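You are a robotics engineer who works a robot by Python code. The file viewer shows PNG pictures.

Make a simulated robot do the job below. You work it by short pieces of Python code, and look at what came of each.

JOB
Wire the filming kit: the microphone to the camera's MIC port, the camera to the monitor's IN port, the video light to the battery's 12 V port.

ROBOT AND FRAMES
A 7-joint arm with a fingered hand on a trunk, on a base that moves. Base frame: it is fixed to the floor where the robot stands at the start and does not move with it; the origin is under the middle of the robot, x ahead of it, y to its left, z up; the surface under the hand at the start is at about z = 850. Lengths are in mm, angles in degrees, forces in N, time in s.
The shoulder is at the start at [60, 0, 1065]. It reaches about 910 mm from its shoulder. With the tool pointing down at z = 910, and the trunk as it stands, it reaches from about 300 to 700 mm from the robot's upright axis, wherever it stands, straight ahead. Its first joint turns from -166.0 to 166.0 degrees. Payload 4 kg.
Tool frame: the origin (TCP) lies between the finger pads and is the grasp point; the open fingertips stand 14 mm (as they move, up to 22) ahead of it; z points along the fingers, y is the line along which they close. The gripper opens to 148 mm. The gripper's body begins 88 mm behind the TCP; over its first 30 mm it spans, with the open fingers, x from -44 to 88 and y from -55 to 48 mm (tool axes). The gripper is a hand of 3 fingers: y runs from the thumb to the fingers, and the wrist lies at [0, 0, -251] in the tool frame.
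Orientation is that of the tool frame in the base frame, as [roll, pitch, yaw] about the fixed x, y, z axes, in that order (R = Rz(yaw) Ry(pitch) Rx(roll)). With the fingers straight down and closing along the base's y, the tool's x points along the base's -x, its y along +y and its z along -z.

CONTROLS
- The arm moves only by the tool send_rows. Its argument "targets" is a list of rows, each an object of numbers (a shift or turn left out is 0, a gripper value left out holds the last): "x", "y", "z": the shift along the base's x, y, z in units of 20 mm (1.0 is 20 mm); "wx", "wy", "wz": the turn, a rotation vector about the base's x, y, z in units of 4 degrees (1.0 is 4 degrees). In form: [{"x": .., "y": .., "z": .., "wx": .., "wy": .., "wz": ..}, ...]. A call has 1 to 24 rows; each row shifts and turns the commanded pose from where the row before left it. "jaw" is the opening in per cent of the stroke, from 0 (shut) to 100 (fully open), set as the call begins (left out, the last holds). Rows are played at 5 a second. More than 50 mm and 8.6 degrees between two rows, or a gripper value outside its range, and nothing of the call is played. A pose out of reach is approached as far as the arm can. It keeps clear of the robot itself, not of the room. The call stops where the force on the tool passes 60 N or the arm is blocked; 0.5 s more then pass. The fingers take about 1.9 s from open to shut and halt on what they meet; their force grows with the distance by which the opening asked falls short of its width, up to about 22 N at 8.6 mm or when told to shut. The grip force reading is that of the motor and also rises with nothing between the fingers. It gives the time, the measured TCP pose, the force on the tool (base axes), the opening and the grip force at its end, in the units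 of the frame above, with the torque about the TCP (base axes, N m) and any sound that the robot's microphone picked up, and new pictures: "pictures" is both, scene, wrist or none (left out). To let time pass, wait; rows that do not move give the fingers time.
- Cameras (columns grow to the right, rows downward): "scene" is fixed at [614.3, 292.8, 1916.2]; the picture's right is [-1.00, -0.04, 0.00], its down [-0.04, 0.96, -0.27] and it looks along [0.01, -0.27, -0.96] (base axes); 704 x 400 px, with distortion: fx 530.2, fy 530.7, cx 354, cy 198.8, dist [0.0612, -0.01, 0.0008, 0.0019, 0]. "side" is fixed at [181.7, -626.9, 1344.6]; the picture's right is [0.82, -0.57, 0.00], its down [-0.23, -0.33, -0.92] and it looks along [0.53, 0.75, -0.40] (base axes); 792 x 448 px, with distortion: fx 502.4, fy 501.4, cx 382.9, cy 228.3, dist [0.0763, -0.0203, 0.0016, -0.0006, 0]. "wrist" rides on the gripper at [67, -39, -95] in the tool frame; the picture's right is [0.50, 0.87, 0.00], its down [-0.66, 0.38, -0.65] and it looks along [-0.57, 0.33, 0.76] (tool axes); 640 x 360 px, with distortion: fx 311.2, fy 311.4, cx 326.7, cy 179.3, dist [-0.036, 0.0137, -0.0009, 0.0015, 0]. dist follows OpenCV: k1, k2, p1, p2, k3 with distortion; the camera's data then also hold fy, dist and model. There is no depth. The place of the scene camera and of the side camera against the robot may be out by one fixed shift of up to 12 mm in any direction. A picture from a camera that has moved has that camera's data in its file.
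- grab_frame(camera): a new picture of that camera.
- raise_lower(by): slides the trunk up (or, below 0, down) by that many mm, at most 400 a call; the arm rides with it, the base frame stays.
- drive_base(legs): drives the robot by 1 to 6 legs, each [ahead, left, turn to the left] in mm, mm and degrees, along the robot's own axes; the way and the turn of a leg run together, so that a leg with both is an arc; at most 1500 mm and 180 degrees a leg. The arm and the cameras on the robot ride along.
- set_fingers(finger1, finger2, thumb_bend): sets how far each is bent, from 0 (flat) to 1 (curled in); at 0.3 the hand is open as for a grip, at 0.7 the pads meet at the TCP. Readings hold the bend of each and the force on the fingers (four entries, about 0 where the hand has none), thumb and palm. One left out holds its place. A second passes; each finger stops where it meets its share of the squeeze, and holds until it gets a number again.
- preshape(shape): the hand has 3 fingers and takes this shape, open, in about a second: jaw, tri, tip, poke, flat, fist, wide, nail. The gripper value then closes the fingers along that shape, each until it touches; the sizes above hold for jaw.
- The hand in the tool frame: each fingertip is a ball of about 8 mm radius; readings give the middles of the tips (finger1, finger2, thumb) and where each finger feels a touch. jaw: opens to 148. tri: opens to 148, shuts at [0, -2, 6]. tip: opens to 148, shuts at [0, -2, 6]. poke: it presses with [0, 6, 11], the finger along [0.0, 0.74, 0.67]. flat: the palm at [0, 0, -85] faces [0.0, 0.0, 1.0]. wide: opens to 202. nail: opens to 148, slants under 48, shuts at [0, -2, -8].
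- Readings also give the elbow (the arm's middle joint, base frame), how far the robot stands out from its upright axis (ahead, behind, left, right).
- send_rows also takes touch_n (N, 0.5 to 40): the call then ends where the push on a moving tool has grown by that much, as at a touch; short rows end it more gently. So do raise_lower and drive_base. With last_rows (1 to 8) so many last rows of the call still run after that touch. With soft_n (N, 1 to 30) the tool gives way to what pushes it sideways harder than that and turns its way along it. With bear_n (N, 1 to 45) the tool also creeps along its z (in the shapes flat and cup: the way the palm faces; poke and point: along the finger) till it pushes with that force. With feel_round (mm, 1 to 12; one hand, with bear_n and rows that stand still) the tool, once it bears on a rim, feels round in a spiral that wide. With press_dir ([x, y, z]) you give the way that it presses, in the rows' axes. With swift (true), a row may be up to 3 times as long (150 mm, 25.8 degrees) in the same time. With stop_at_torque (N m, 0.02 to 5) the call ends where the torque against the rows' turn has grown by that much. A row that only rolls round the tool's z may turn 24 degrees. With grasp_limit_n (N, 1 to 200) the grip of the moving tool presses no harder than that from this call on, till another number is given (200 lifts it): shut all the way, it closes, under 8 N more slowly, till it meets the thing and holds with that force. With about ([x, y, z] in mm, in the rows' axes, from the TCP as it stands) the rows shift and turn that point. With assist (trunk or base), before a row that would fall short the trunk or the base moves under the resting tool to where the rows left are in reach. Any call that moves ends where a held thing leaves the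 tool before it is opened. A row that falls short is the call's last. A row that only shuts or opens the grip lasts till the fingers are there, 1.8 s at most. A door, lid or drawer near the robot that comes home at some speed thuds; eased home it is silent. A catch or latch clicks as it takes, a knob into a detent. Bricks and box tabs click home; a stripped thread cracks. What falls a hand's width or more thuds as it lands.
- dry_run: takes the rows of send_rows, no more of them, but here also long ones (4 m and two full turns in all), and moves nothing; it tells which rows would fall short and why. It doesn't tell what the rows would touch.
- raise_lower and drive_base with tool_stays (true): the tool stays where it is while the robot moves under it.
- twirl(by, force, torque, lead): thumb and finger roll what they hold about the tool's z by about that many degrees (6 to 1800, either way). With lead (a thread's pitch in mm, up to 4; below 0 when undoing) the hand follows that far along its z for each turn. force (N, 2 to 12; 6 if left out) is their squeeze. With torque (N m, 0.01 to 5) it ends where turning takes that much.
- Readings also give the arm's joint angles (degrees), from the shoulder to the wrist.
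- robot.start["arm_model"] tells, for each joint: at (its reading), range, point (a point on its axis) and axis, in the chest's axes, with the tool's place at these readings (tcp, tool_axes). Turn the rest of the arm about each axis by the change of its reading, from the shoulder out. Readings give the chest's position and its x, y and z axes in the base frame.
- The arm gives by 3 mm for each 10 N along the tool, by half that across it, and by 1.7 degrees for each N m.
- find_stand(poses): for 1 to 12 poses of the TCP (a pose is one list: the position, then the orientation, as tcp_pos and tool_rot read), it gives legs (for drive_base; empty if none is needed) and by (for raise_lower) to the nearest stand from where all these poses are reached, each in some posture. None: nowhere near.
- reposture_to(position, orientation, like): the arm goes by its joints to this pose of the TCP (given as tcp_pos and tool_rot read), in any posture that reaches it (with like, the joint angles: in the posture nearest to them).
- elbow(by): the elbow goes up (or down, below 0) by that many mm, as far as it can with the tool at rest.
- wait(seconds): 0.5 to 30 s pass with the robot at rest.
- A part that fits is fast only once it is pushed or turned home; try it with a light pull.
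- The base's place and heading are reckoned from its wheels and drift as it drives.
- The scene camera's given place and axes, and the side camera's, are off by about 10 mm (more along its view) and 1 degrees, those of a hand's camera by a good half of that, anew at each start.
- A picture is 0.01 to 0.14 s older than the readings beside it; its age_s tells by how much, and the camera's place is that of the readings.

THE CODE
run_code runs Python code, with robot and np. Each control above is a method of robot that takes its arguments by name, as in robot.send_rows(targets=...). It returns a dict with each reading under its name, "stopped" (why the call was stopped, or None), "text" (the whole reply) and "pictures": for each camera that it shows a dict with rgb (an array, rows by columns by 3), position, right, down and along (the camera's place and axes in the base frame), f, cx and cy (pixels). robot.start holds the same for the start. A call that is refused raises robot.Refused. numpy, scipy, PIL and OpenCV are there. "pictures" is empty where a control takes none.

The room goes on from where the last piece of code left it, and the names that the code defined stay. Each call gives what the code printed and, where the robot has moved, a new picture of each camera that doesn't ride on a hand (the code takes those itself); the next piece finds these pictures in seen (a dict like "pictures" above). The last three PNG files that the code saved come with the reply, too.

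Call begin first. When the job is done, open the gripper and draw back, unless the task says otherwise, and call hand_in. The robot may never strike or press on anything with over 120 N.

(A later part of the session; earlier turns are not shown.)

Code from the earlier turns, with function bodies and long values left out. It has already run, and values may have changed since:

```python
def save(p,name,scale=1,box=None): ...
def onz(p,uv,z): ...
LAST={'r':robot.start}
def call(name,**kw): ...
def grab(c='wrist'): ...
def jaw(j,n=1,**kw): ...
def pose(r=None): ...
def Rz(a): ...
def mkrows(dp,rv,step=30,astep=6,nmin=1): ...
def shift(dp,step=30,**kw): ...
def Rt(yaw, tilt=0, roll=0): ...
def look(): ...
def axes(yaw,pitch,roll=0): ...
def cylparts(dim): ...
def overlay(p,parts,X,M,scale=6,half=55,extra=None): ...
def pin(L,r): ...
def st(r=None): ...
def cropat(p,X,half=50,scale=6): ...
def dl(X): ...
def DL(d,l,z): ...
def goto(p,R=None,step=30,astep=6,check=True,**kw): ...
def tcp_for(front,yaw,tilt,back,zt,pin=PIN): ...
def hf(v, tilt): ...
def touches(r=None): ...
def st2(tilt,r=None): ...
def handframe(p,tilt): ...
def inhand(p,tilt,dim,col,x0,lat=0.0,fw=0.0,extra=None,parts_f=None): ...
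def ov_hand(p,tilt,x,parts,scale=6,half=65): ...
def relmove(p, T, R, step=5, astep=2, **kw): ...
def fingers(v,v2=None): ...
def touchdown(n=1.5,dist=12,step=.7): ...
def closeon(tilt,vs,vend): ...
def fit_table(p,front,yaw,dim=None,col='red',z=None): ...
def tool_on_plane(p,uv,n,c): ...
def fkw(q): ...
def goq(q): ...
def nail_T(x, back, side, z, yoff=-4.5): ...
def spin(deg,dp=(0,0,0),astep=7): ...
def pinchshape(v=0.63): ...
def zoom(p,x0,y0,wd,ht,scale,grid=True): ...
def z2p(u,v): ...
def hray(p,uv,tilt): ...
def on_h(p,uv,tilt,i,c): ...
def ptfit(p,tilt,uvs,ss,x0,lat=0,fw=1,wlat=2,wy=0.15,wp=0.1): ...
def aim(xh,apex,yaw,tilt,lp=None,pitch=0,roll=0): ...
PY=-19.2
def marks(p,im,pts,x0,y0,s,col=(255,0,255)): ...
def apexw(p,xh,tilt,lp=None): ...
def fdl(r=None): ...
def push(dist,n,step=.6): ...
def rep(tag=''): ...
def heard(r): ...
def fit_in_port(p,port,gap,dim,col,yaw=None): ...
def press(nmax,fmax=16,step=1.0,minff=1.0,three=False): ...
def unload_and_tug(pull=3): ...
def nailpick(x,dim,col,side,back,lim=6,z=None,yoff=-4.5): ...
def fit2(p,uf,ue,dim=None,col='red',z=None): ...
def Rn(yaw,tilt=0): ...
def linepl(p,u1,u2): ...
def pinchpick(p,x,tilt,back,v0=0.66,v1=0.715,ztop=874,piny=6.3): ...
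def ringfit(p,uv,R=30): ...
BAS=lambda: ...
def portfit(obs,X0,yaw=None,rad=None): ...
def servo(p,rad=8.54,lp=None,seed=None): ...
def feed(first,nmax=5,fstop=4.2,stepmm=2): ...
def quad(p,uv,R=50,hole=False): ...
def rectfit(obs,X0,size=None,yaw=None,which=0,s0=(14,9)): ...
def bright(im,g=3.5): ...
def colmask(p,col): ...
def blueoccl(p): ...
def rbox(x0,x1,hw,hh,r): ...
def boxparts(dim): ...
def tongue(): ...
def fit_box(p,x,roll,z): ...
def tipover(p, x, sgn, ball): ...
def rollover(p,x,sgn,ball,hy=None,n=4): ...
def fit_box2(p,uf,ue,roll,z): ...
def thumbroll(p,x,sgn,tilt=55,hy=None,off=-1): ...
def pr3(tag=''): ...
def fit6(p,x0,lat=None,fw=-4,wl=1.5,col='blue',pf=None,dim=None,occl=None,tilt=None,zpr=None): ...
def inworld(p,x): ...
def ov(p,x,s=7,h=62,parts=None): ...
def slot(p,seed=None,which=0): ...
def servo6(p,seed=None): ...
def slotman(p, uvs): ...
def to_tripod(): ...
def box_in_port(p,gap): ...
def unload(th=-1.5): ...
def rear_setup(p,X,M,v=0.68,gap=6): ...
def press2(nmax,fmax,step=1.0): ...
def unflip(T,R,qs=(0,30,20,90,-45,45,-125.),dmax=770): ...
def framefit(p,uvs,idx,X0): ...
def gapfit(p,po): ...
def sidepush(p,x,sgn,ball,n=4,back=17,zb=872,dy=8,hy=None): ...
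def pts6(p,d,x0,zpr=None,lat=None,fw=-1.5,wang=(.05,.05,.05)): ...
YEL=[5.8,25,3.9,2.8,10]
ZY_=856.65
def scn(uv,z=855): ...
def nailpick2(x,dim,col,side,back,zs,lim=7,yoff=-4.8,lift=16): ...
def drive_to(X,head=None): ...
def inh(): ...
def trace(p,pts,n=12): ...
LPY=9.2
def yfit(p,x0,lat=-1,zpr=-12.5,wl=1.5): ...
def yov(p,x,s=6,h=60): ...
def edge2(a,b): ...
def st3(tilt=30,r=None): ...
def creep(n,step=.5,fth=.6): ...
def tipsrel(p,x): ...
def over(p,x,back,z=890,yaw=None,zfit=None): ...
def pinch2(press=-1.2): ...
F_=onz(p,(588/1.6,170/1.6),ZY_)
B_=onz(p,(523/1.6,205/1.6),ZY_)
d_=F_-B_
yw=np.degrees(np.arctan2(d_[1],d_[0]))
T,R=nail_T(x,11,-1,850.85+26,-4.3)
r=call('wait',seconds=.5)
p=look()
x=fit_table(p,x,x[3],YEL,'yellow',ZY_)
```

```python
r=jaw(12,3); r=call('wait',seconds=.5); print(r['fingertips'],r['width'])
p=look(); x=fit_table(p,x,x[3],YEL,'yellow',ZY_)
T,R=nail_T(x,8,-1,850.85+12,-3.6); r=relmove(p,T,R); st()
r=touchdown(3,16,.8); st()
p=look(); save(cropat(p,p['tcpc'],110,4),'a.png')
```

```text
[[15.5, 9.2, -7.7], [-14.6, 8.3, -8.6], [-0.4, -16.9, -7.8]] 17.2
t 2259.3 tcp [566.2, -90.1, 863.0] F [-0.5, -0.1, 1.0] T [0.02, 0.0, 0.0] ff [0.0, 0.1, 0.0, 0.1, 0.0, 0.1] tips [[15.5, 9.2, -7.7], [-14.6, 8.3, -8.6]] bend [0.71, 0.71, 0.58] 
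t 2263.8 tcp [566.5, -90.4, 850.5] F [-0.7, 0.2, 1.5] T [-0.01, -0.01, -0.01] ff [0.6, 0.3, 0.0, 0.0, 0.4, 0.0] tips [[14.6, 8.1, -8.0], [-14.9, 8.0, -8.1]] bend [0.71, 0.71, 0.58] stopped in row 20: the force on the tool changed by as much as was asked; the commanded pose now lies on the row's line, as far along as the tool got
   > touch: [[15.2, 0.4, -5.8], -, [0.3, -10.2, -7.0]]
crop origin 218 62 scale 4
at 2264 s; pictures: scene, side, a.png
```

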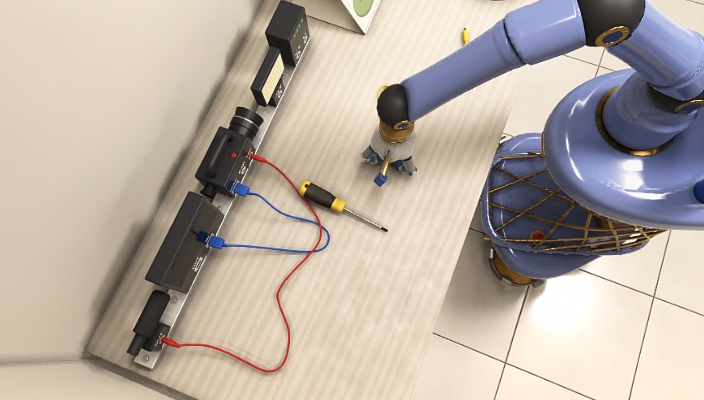

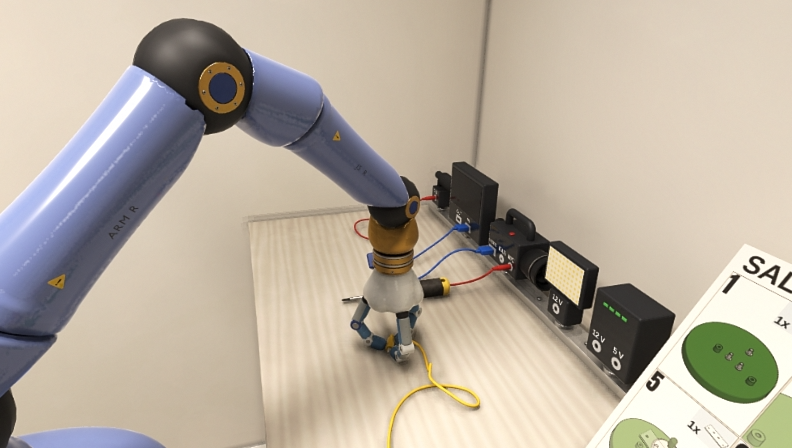

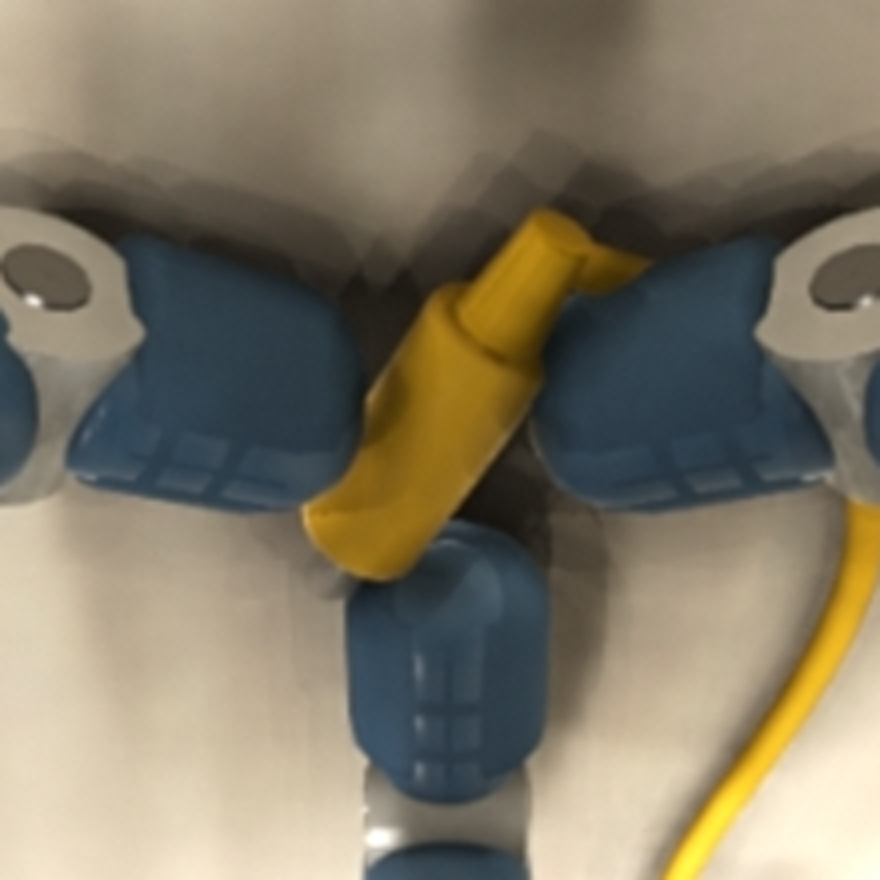

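```python
a_=axes(x[3],0)[:,0]
r=call('send_rows',targets=mkrows(-3*a_,[0,0,0],1)+[{}]*8,jaw=0,grasp_limit_n=7,bear_n=3); st()
r=shift([0,0,16],step=8); r=call('wait',seconds=1); st(); print(r['fingertips'],r['width'],r['grip_force'])
p=look(); save(cropat(p,p['tcpc'],110,4),'a.png')
```

```text
t 2266.6 tcp [569.2, -87.9, 849.2] F [-0.84, -0.76, 2.95] T [0.04, 0.03, 0.05] ff [3.7, 4.8, 0.1, 0.1, 9.6, 0.1] tips [[9.7, 7.1, -10.4], [-8.9, 7.3, -10.1]] bend [0.73, 0.73, 0.59] 
   > touch: [[6.9, 1.5, -5.5], [-5.9, 2.7, -9.0], [0.3, -10.8, -5.5]]
t 2268.4 tcp [570.0, -88.1, 864.8] F [-0.12, 0.04, -0.1] T [-0.04, 0.0, -0.01] ff [2.4, 4.2, 0.0, 0.0, 5.8, 0.0] tips [[9.7, 7.1, -10.4], [-8.5, 7.8, -9.8]] bend [0.74, 0.73, 0.59] 
   > touch: [[8.1, 0.7, -7.4], [-5.8, 3.0, -9.4], [0.5, -9.5, -6.5]]
[[9.7, 7.1, -10.4], [-8.5, 7.8, -9.8], [0.0, -15.3, -8.3]] 14.0 7.2
crop origin 218 62 scale 4
at 2268 s; pictures: scene, side, a.png
```

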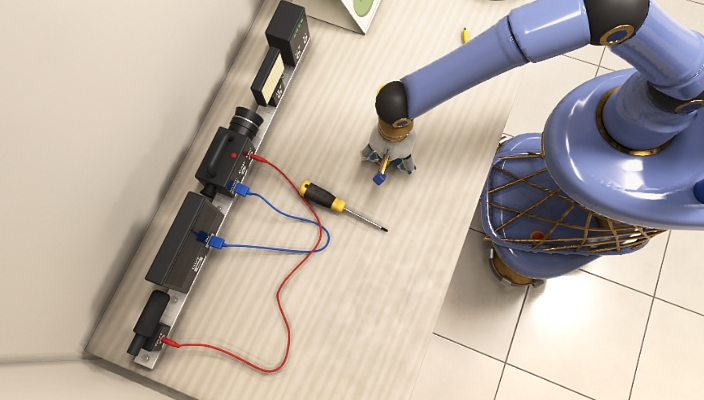

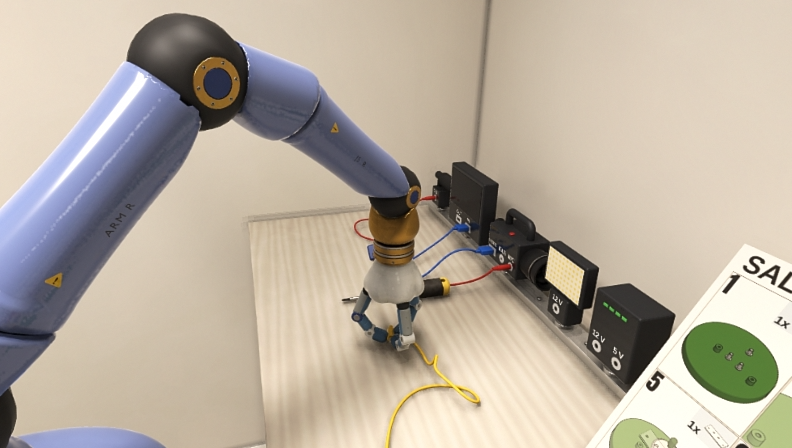

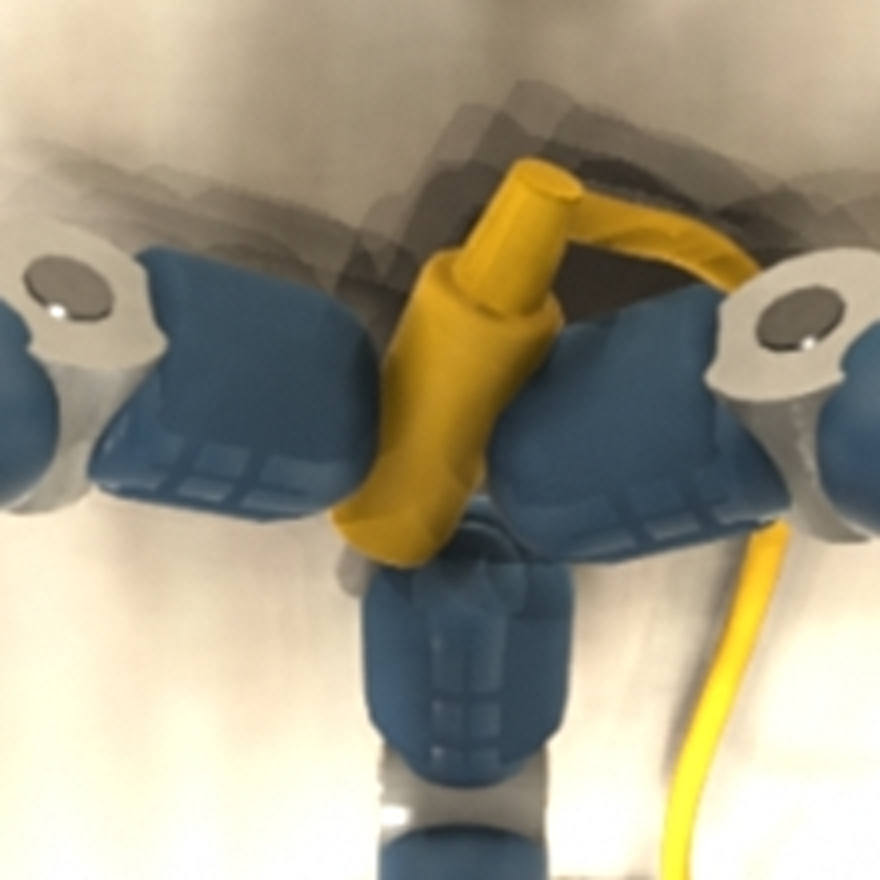

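```python
h0=x[3]-90
for d,l,dh in [(520,80,45),(500,35,90),(505,-5,125)]:
    r=goto(DL(d,l,868),Rt(h0+dh,0),step=6,astep=4); st()
r=call('wait',seconds=.6); p=look(); save(p,'a.png',1.6)
s=grab('scene'); save(s,'b.png',3.2,box=(250,10,530,190)); save(grab('side'),'c.png',4,box=(330,280,550,448))
```

```text
t 2271.2 tcp [517.3, -98.2, 868.1] F [-0.1, -0.9, 0.4] T [-0.01, -0.01, 0.02] ff [2.8, 4.2, 0.0, 0.0, 6.2, 0.0] tips [[10.9, 7.2, -10.0], [-8.5, 7.8, -9.8]] bend [0.74, 0.73, 0.59] 
   > touch: [[8.1, 0.4, -7.9], [-5.4, 2.7, -9.5], [0.5, -10.1, -7.8]]
t 2274.0 tcp [483.7, -134.2, 867.1] F [-0.4, 0.1, 0.7] T [-0.03, 0.03, 0.0] ff [2.5, 4.3, 0.1, 0.0, 6.3, 0.1] tips [[9.4, 7.1, -9.8], [-8.6, 6.9, -9.5]] bend [0.74, 0.73, 0.59] 
   > touch: [[8.9, 0.8, -6.7], [-6.4, 2.3, -8.4], [0.6, -9.8, -7.2]]
t 2276.2 tcp [473.6, -171.5, 867.7] F [0.1, -0.3, -0.5] T [0.02, 0.0, 0.03] ff [2.5, 4.0, 0.0, 0.1, 5.9, 0.0] tips [[9.3, 6.6, -10.0], [-9.3, 7.2, -10.3]] bend [0.74, 0.73, 0.59] 
   > touch: [[6.8, 0.1, -6.7], [-4.5, 3.6, -7.8], [0.7, -10.1, -7.2]]
at 2277 s; pictures: scene, side, a.png, b.png, c.png
```

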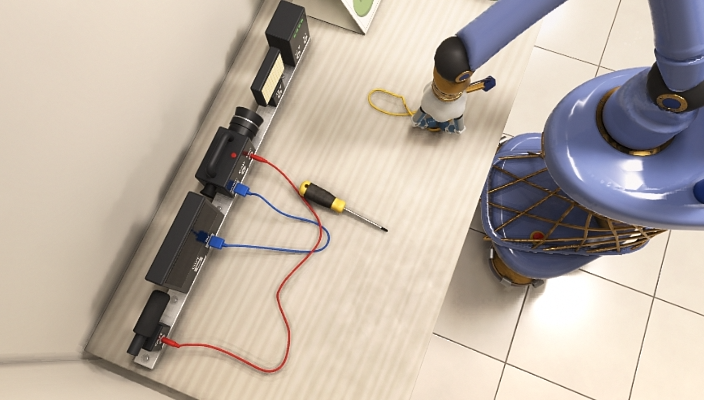

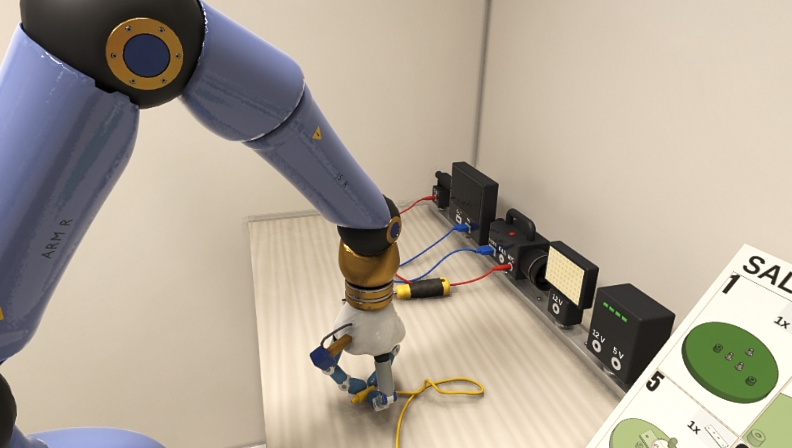

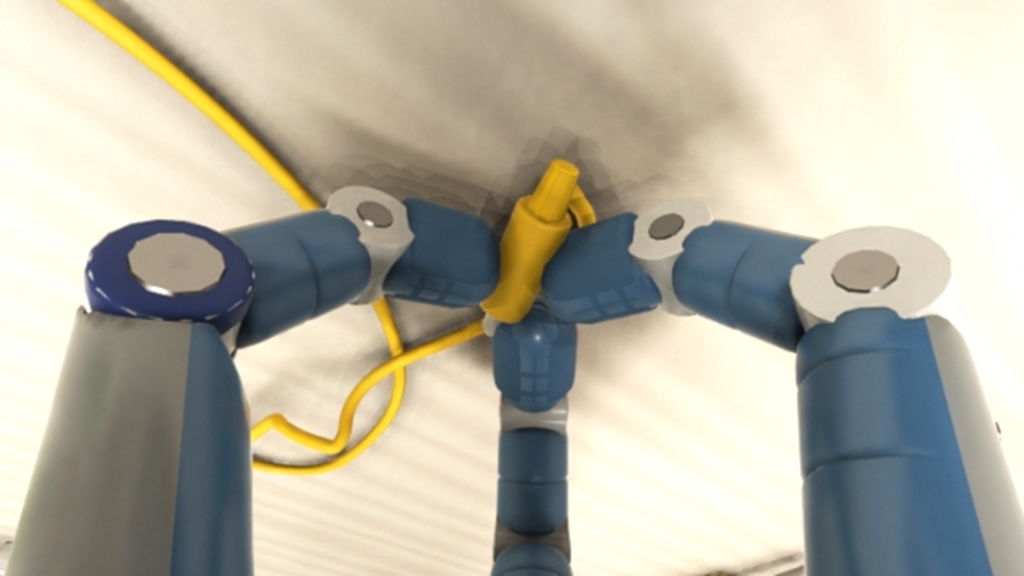

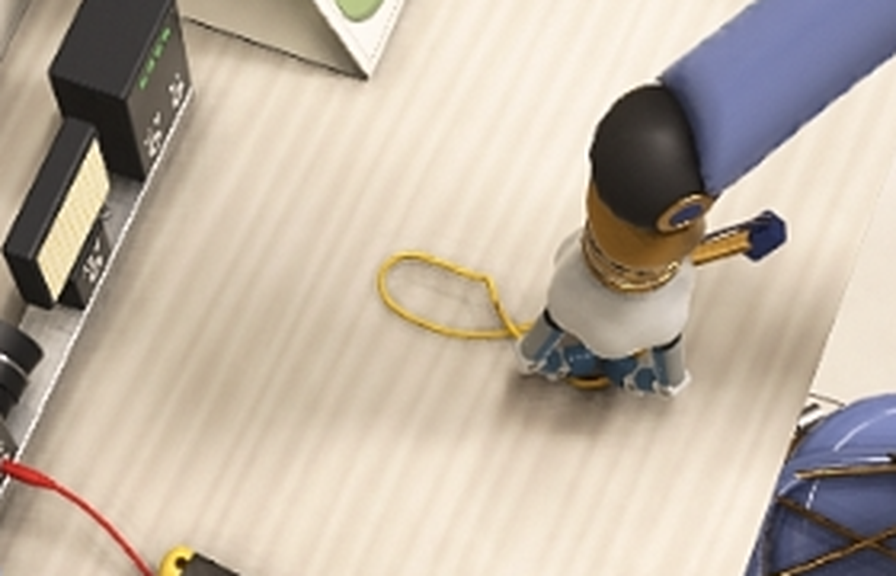

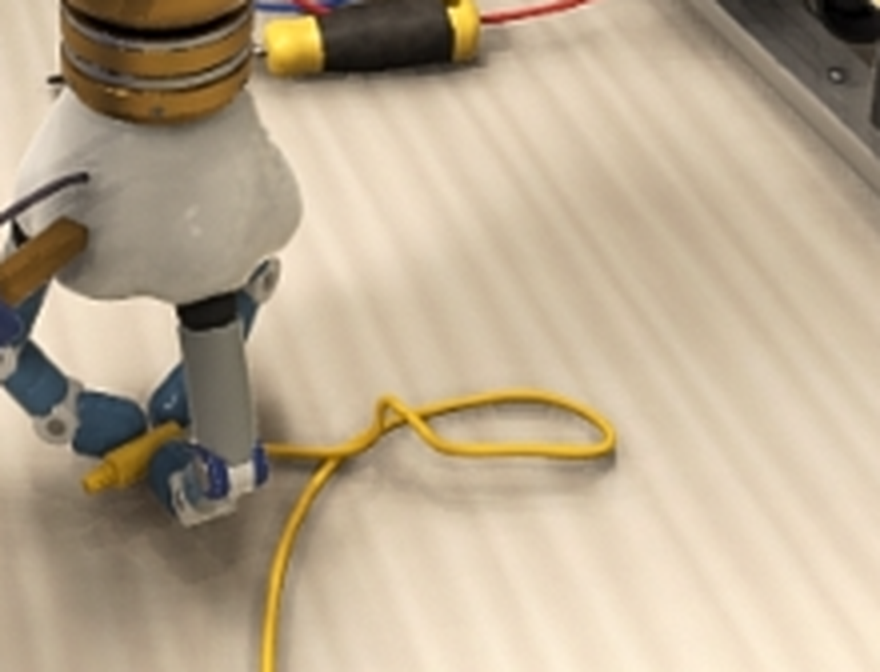

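```python
for uv in [(65,5),(150,57),(230,125),(300,195),(385,315),(398,365),(390,420),(350,460),(300,468)]:
    print(uv,dl(onz(p,(uv[0]/1.6,uv[1]/1.6),853)))
r=goto(DL(495,-40,868),Rt(h0+50,0),step=5,astep=4); r=call('wait',seconds=.6); st()
p=look(); save(p,'a.png',1.6); save(grab('side'),'c.png',4,box=(330,280,550,448))
```

```text
(65, 5) [ 518.5 -106.7  853. ]
(150, 57) [518.  -91.7 853. ]
(230, 125) [521.9 -74.2 853. ]
(300, 195) [528.5 -54.9 853. ]
(385, 315) [550.7 -18.7 853. ]
(398, 365) [567.9  -4.1 853. ]
(390, 420) [597.    9.8 853. ]
(350, 460) [633.  12. 853.]
(300, 468) [653.1  -0.7 853. ]
t 2281.4 tcp [452.1, -203.1, 868.8] F [-0.39, 0.16, -0.37] T [-0.02, 0.02, 0.01] ff [2.5, 4.0, 0.0, 0.1, 5.9, 0.1] tips [[9.3, 6.6, -10.0], [-9.3, 7.2, -10.3]] bend [0.74, 0.73, 0.59] 
   > touch: [[7.2, 0.1, -6.4], [-4.5, 3.5, -8.9], [0.4, -10.3, -6.5]]
at 2281 s; pictures: scene, side, a.png, c.png
```

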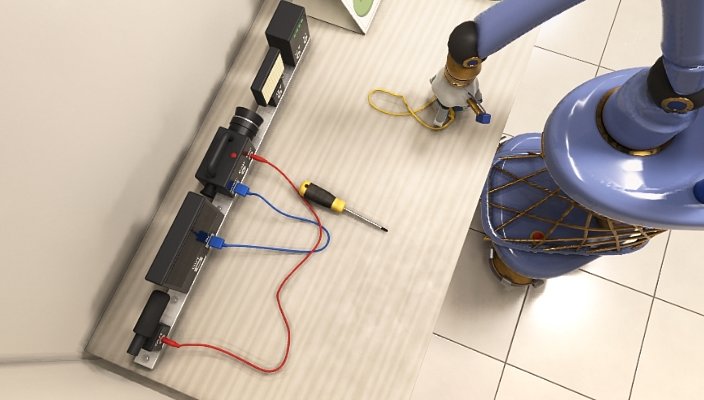

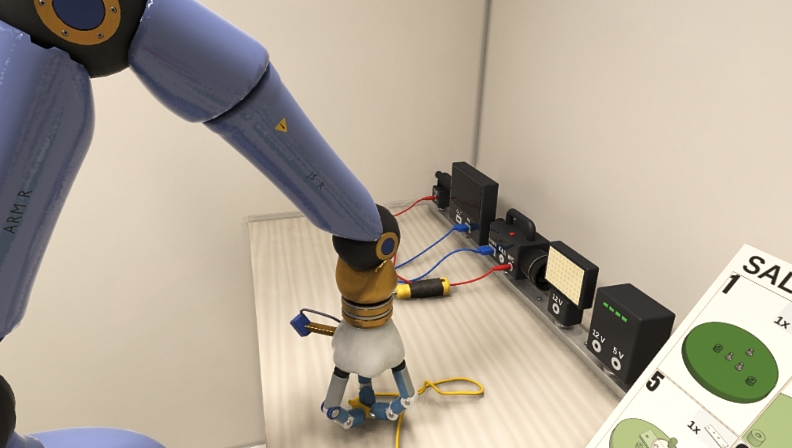

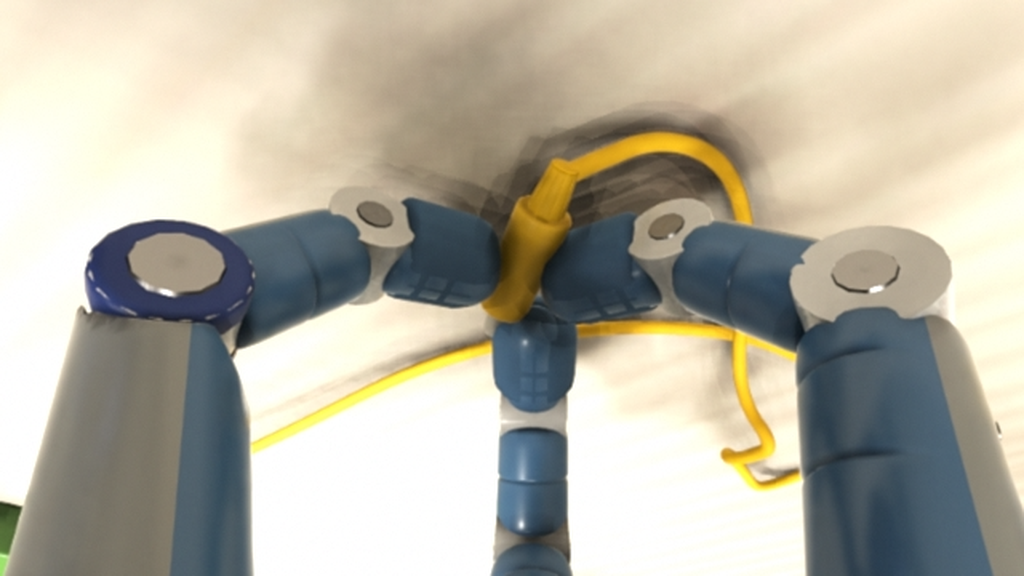

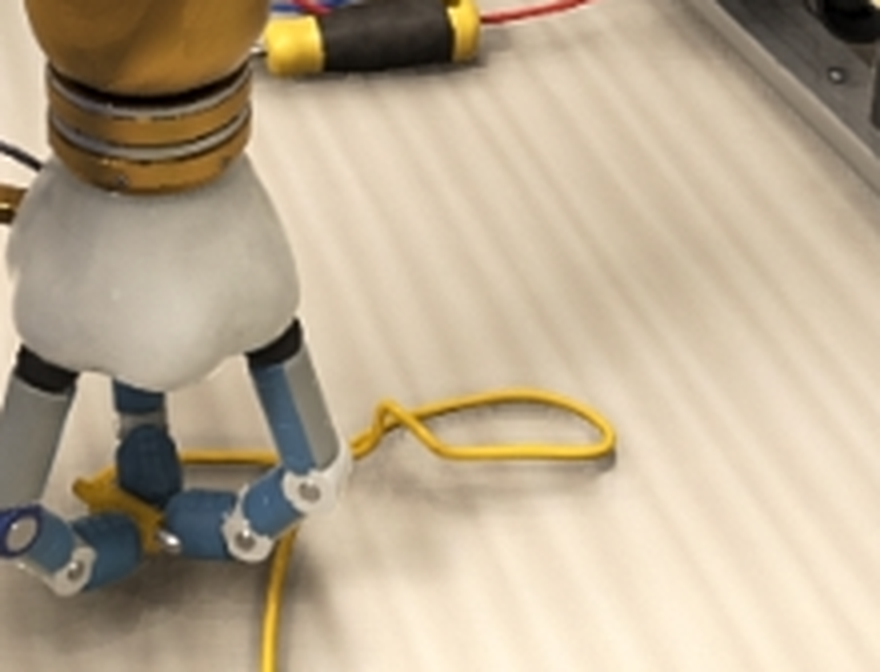

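```python
r=goto(DL(497,-62,860),Rt(h0+48,0),step=5,astep=4); r=touchdown(1.5,14,.7); st()
r=jaw(16,6); r=call('wait',seconds=.5); r=shift([0,0,25],step=5); r=shift([0,0,70],step=15); r=call('wait',seconds=.5)
p=look(); save(p,'a.png',1.6)
```

```text
t 2286.6 tcp [447.5, -224.0, 849.1] F [-0.4, -1.3, 0.4] T [0.02, -0.01, -0.02] ff [3.6, 4.2, 0.1, 0.0, 6.7, 0.0] tips [[8.8, 7.2, -9.9], [-9.3, 7.2, -10.3]] bend [0.74, 0.73, 0.59] stopped in row 16: the force on the tool changed by as much as was asked; the commanded pose now lies on the row's line, as far along as the tool got
   > touch: [[7.9, 1.7, -5.6], [-4.5, 3.0, -8.4], [0.8, -10.1, -6.8]]
at 2293 s; pictures: scene, side, a.png
```

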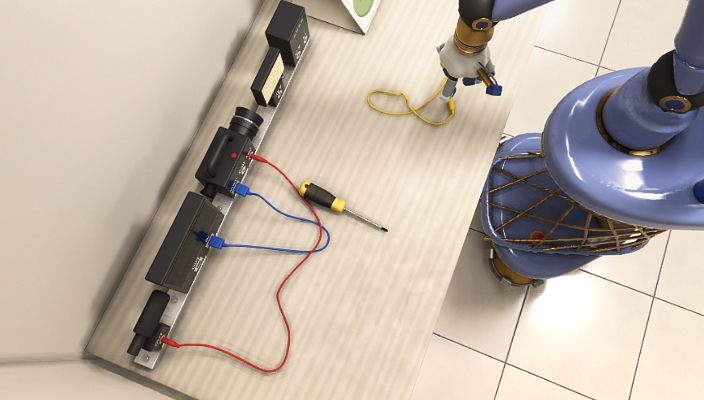

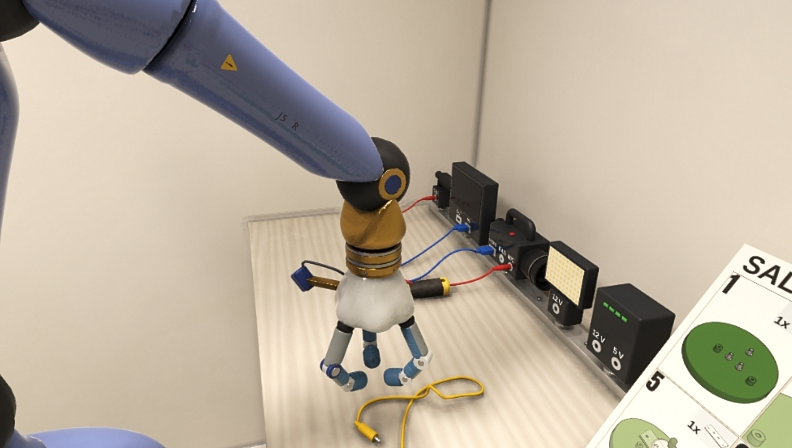

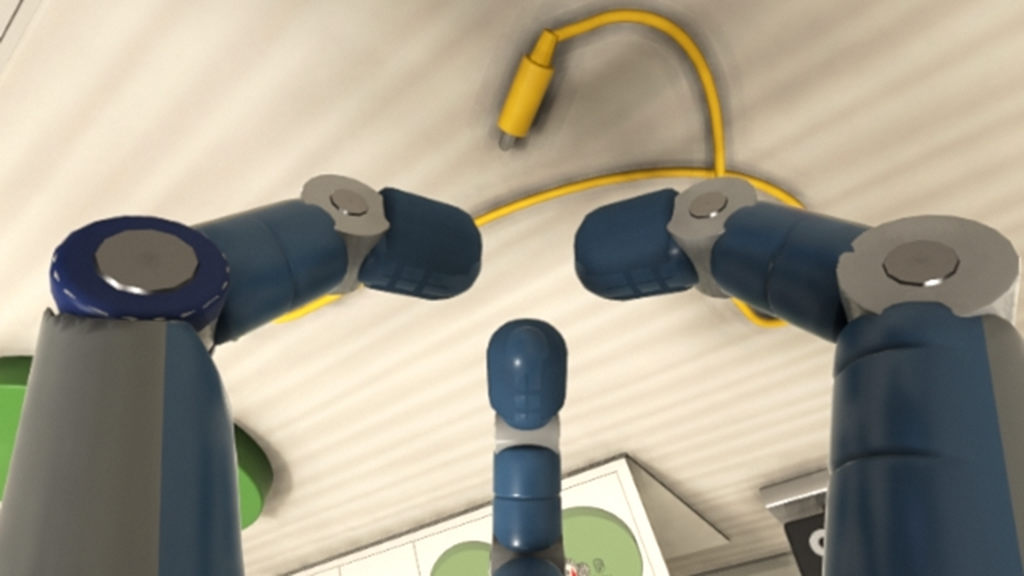

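```python
F_=onz(p,(512/1.6,130/1.6),ZY_); B_=onz(p,(550/1.6,33/1.6),ZY_); d_=F_-B_; yw=np.degrees(np.arctan2(d_[1],d_[0]))
x=fit_table(p,F_,yw,YEL,'yellow',ZY_); print(x,dl(x[:3]))
for uv in [(290,319),(335,298),(485,221),(540,198),(600,181),(660,172)]: print(uv,dl(onz(p,(uv[0]/1.6,uv[1]/1.6),853)))
r=pinchshape(0.63); r=call('send_rows',targets=[{}],grasp_limit_n=10)
T,R=tcp_for(x[:3],x[3],30,17,930,np.array([0,7.0,5.7]))
r=goto(T,R,step=15,astep=6); r=call('wait',seconds=.5); print(r['joint angles']); p=look()
x=fit_table(p,x,x[3],YEL,'yellow',ZY_); print(x)
p,x=over(p,x,17,890); save(p,'a.png',1.6)
```

```text
[ 442.9 -229.9  856.7  -78.     0.1] [494.2 -68.9 856.7]
(290, 319) [ 510.7 -225.5  853. ]
(335, 298) [ 514.7 -194.2  853. ]
(485, 221) [ 522.8 -104.8  853. ]
(540, 198) [527.2 -78.9 853. ]
(600, 181) [534.9 -54.7 853. ]
(660, 172) [545.3 -33.1 853. ]
[9.6, 15.8, 27.0, 125.1, -47.6, 55.1, -51.1]
[ 441.5 -233.9  856.6  -86.5   -0. ]
plug [ 442.3 -232.7  856.7  -77.5   -1.2] [494.6 -71.7 856.7] tips [[-22.2, -15.6, 23.6], [-16.4, 20.3, 24.5]]
at 2305 s; pictures: scene, side, a.png
```

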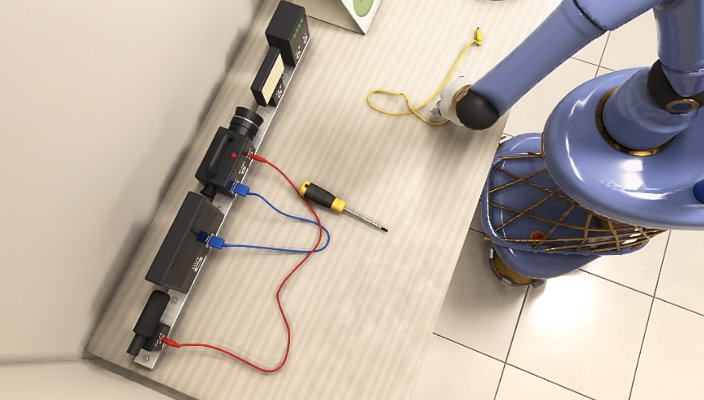

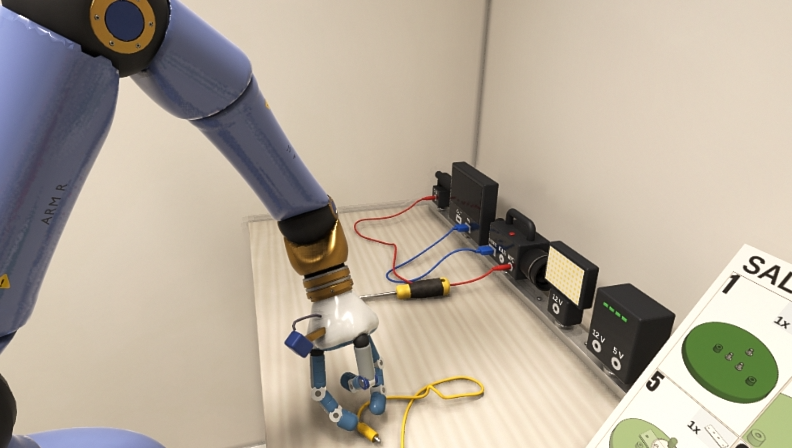

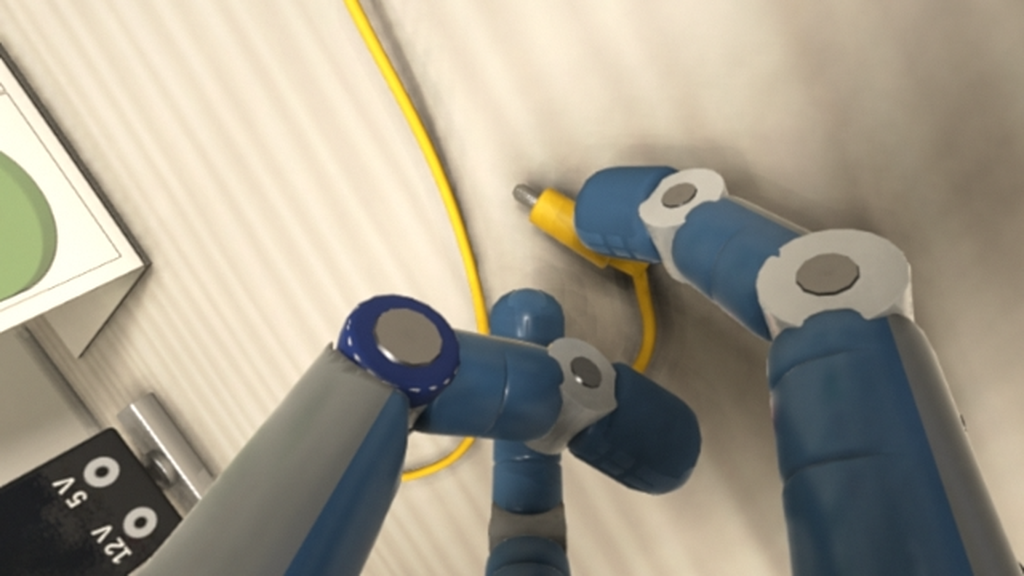

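```python
p,x=over(p,x,18,879)
r=fingers(0.664); st3()
r=touchdown(1.5,9.6,.4); st3()
r=call('wait',seconds=.5); st3()
p=look(); x1=fit_table(p,x,x[3],YEL,'yellow',ZY_); print(x1,tipsrel(p,x1)[0])
save(overlay(p,cylparts(YEL)+pin(LPY,2.75),x1[:3],axes(*x1[3:5]),5,90),'a.png')
```

```text
plug [ 442.  -232.1  856.8  -77.    -1. ] [494.1 -71.2 856.8] tips [[-20.6, -18.7, 11.9], [-20.0, 17.7, 12.8]]
z 879.1 F [-0.11, -0.18, -0.04] ff [0.1, 0.0] sep 27.0 tips [ -3.7 -13.2  -8.5] [ -3.9  13.8 -10. ]  
z 870.4 F [0.2, -0.1, -0.5] ff [0.1, 0.0] sep 27.0 tips [ -3.7 -13.2  -8.5] [ -3.9  13.8 -10. ]  
z 870.5 F [0.21, 0.38, -0.2] ff [0.0, 0.0] sep 27.0 tips [ -3.7 -13.2  -8.5] [ -3.9  13.8 -10. ]  
[ 440.8 -232.   856.8  -77.    -1. ] [[-18.7 -11.9   4. ]
 [-18.5  15.1   2.5]]
at 2313 s; pictures: scene, side, a.png
```

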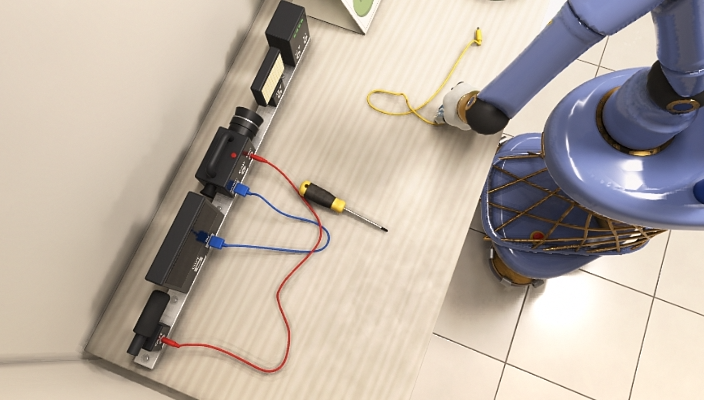

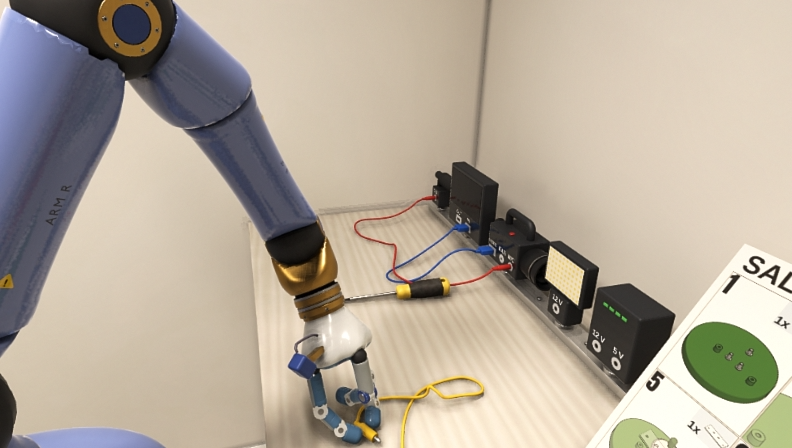

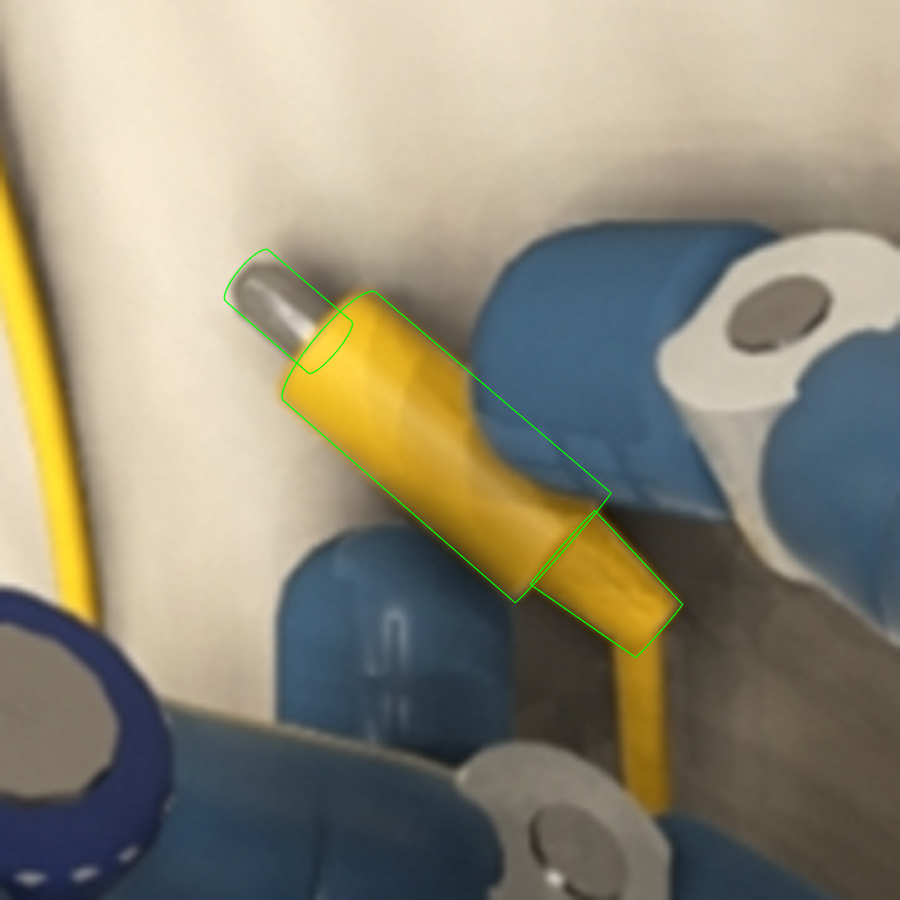

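```python
r=touchdown(1.5,4,.4); st3(); r=call('wait',seconds=.5); st3()
if r['mean force'][2]<1.5: r=shift([0,0,-.7]); r=call('wait',seconds=.5); st3()
r=fingers(0.695); st3()
r=call('wait',seconds=.5); st3()
for dz in (1,1,2,5):
    r=shift([0,0,dz],step=1.5)
r=call('wait',seconds=.5); st3()
p=look(); tp=np.array(r['fingertips']); lat=(hf(tp[0],30)[1]+hf(tp[1],30)[1])/2
xh=yfit(p,np.array([16,lat,-13,0,0,0.]),lat=lat,zpr=-13); print(xh)
save(yov(p,xh,4,120),'a.png')
```

```text
z 868.4 F [-0.3, 0.0, 0.3] ff [0.0, 0.1] sep 25.3 tips [ -4.  -12.6  -7.9] [-5.3 12.6 -8.7] stopped in row 4: the force on the tool  
z 868.8 F [0.06, 0.22, 0.52] ff [0.3, 0.1] sep 27.4 tips [ -3.3 -13.2  -9.2] [-2.8 14.2 -8.4] touch-tip [ 0.6  3.9 -8.5] - -  
z 868.7 F [-0.42, 0.0, 0.22] ff [0.2, 0.5] sep 25.4 tips [ -4.4 -12.9  -9.2] [-3.4 12.5 -9.8] touch-tip - [ 1.5 -1.6 -8.8] -  
z 869.2 F [-0.2, 0.18, 1.8] ff [6.0, 5.6] sep 22.3 tips [ -1.5 -11.3  -8.2] [-0.8 11.  -9. ] touch-tip [ 0.7  4.8 -3.8] [ 0.4 -5.4 -2.5] -  
z 869.3 F [-0.07, 0.35, 3.13] ff [6.6, 5.1] sep 22.1 tips [  0.3 -11.  -10.2] [-0.8 11.  -9. ] touch-tip [-0.4  4.9 -2.4] [-0.2 -4.9 -1.6] -  
z 877.1 F [-0.22, 0.26, -0.01] ff [4.2, 3.9] sep 22.3 tips [ -1.  -11.4 -10.9] [-1.7 10.8 -9.4] touch-tip [-1.1  6.  -0.5] [-0.2 -5.6 -1.5] -  
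[ 14.9  -0.5 -14.1   5.7  -7.    0. ]
at 2321 s; pictures: scene, side, a.png
```

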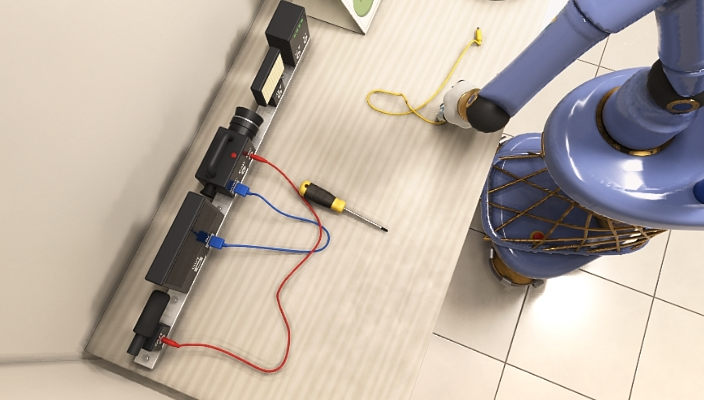

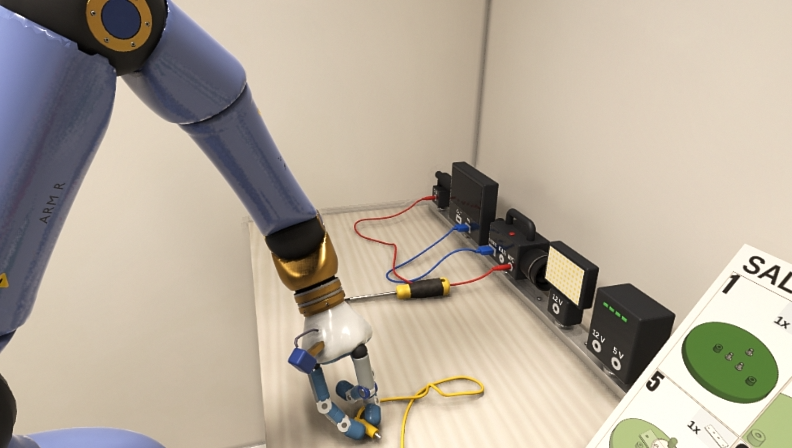

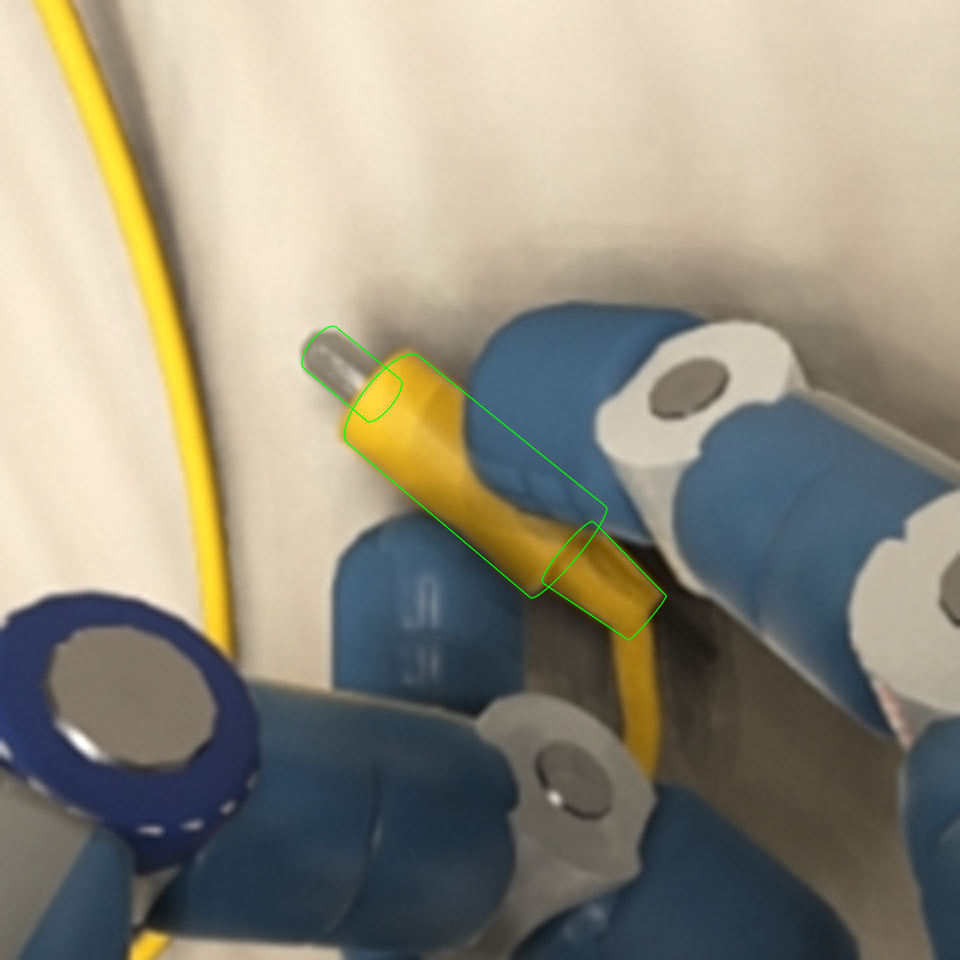

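```python
def cordpts(p,box,z=852.9):
    m=colmask(p,'yellow'); u0,v0,u1,v1=box; out=[]
    for v in range(v0,v1,6):
        w_=m[v,u0:u1]
        if w_.sum()>3:
            u=u0+(w_*np.arange(len(w_))).sum()/w_.sum(); out.append(np.r_[dl(onz(p,(u,v),z))[:2],u,v,w_.sum()])
    return np.array(out)
C=cordpts(p,(180,2,290,195)); print(C)
```

```text
[[ 520.7 -140.2  220.6    2.    10.3]
 [ 520.7 -137.6  223.1    8.    10. ]
 [ 520.8 -135.   225.5   14.    10.1]
 [ 520.8 -132.4  228.    20.     9.9]
 [ 520.9 -129.7  230.5   26.     9.9]
 [ 521.  -127.   233.    32.     9.8]
 [ 521.  -124.3  235.5   38.     9.7]
 [ 521.1 -121.6  237.9   44.     9.7]
 [ 521.1 -118.9  240.4   50.     9.6]
 [ 521.2 -116.1  242.8   56.     9.6]
 [ 521.4 -113.4  245.2   62.     9.5]
 [ 521.5 -110.6  247.5   68.     9.5]
 [ 521.7 -107.8  249.8   74.     9.6]
 [ 522.  -105.1  251.9   80.     9.6]
 [ 522.3 -102.3  254.    86.     9.4]
 [ 522.6  -99.5  255.9   92.     9.5]
 [ 523.   -96.7  257.9   98.     9.1]
 [ 523.5  -93.9  259.7  104.     9.3]
 [ 523.9  -91.   261.4  110.     9. ]
 [ 524.5  -88.2  263.   116.     8.9]
 [ 525.1  -85.3  264.6  122.     9. ]
 [ 525.8  -82.4  266.1  128.     8.8]
 [ 526.6  -79.6  267.4  134.     8.5]
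 [ 527.4  -76.6  268.7  140.     8.5]
 [ 528.3  -73.7  269.9  146.     8.4]
 [ 529.1  -70.7  271.2  152.     8.3]
 [ 530.1  -67.7  272.1  158.     8.1]
 [ 531.2  -64.7  273.   164.     8.1]
 [ 532.3  -61.6  273.9  170.     8. ]
 [ 533.7  -58.5  274.5  176.     7.9]
 [ 534.9  -55.3  275.2  182.     7.9]
 [ 536.4  -52.1  275.8  188.     7.4]
 [ 537.6  -48.9  276.6  194.     7. ]]
at 2321 s; pictures: none, as the robot has not moved
```

```python
yw=PY-80; R=Rt(yw,30); G=DL(526.5,-80,0); T=G-Rz(yw)@np.array([-3.0,-.4,0]); T[2]=878
r=relmove(p,T,R,step=3,astep=2); r=call('wait',seconds=.6); st3()
p=look(); xh=yfit(p,xh,lat=-.3,zpr=-12); print(xh); X,M,e=inworld(p,xh); print(dl(X),e)
C2=cordpts(p,(200,2,330,100)); print(C2[:,:2])
G2=p['tcpc']+handframe(p,30)[1]@np.array([-3,-.4,-12]); print(dl(G2))
save(p,'a.png',1.6)
```

```text
z 878.5 F [0.02, 0.29, -0.01] ff [4.1, 3.8] sep 22.3 tips [ -1.  -11.4 -10.9] [-1.7 10.8 -9.4] touch-tip [-0.4  6.6 -0.3] [ 0.4 -5.6 -2.5] -  
[ 14.6  -1.3 -12.9   6.1  -5.9   0. ]
[529.5 -97.7 865.1] [-92.7  -6.2   0.1]
[[ 526.7 -167.2]
 [ 527.3 -164.4]
 [ 527.8 -161.6]
 [ 528.4 -158.7]
 [ 528.9 -155.8]
 [ 529.4 -152.8]
 [ 529.8 -149.8]
 [ 530.2 -146.7]
 [ 530.6 -143.6]
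 [ 531.  -140.5]
 [ 531.3 -137.3]
 [ 531.7 -134.2]
 [ 532.  -131. ]
 [ 532.4 -127.8]
 [ 532.7 -124.6]
 [ 533.1 -121.4]
 [ 533.4 -118.3]]
[527.1 -80.2 866.1]
at 2325 s; pictures: scene, side, a.png
```

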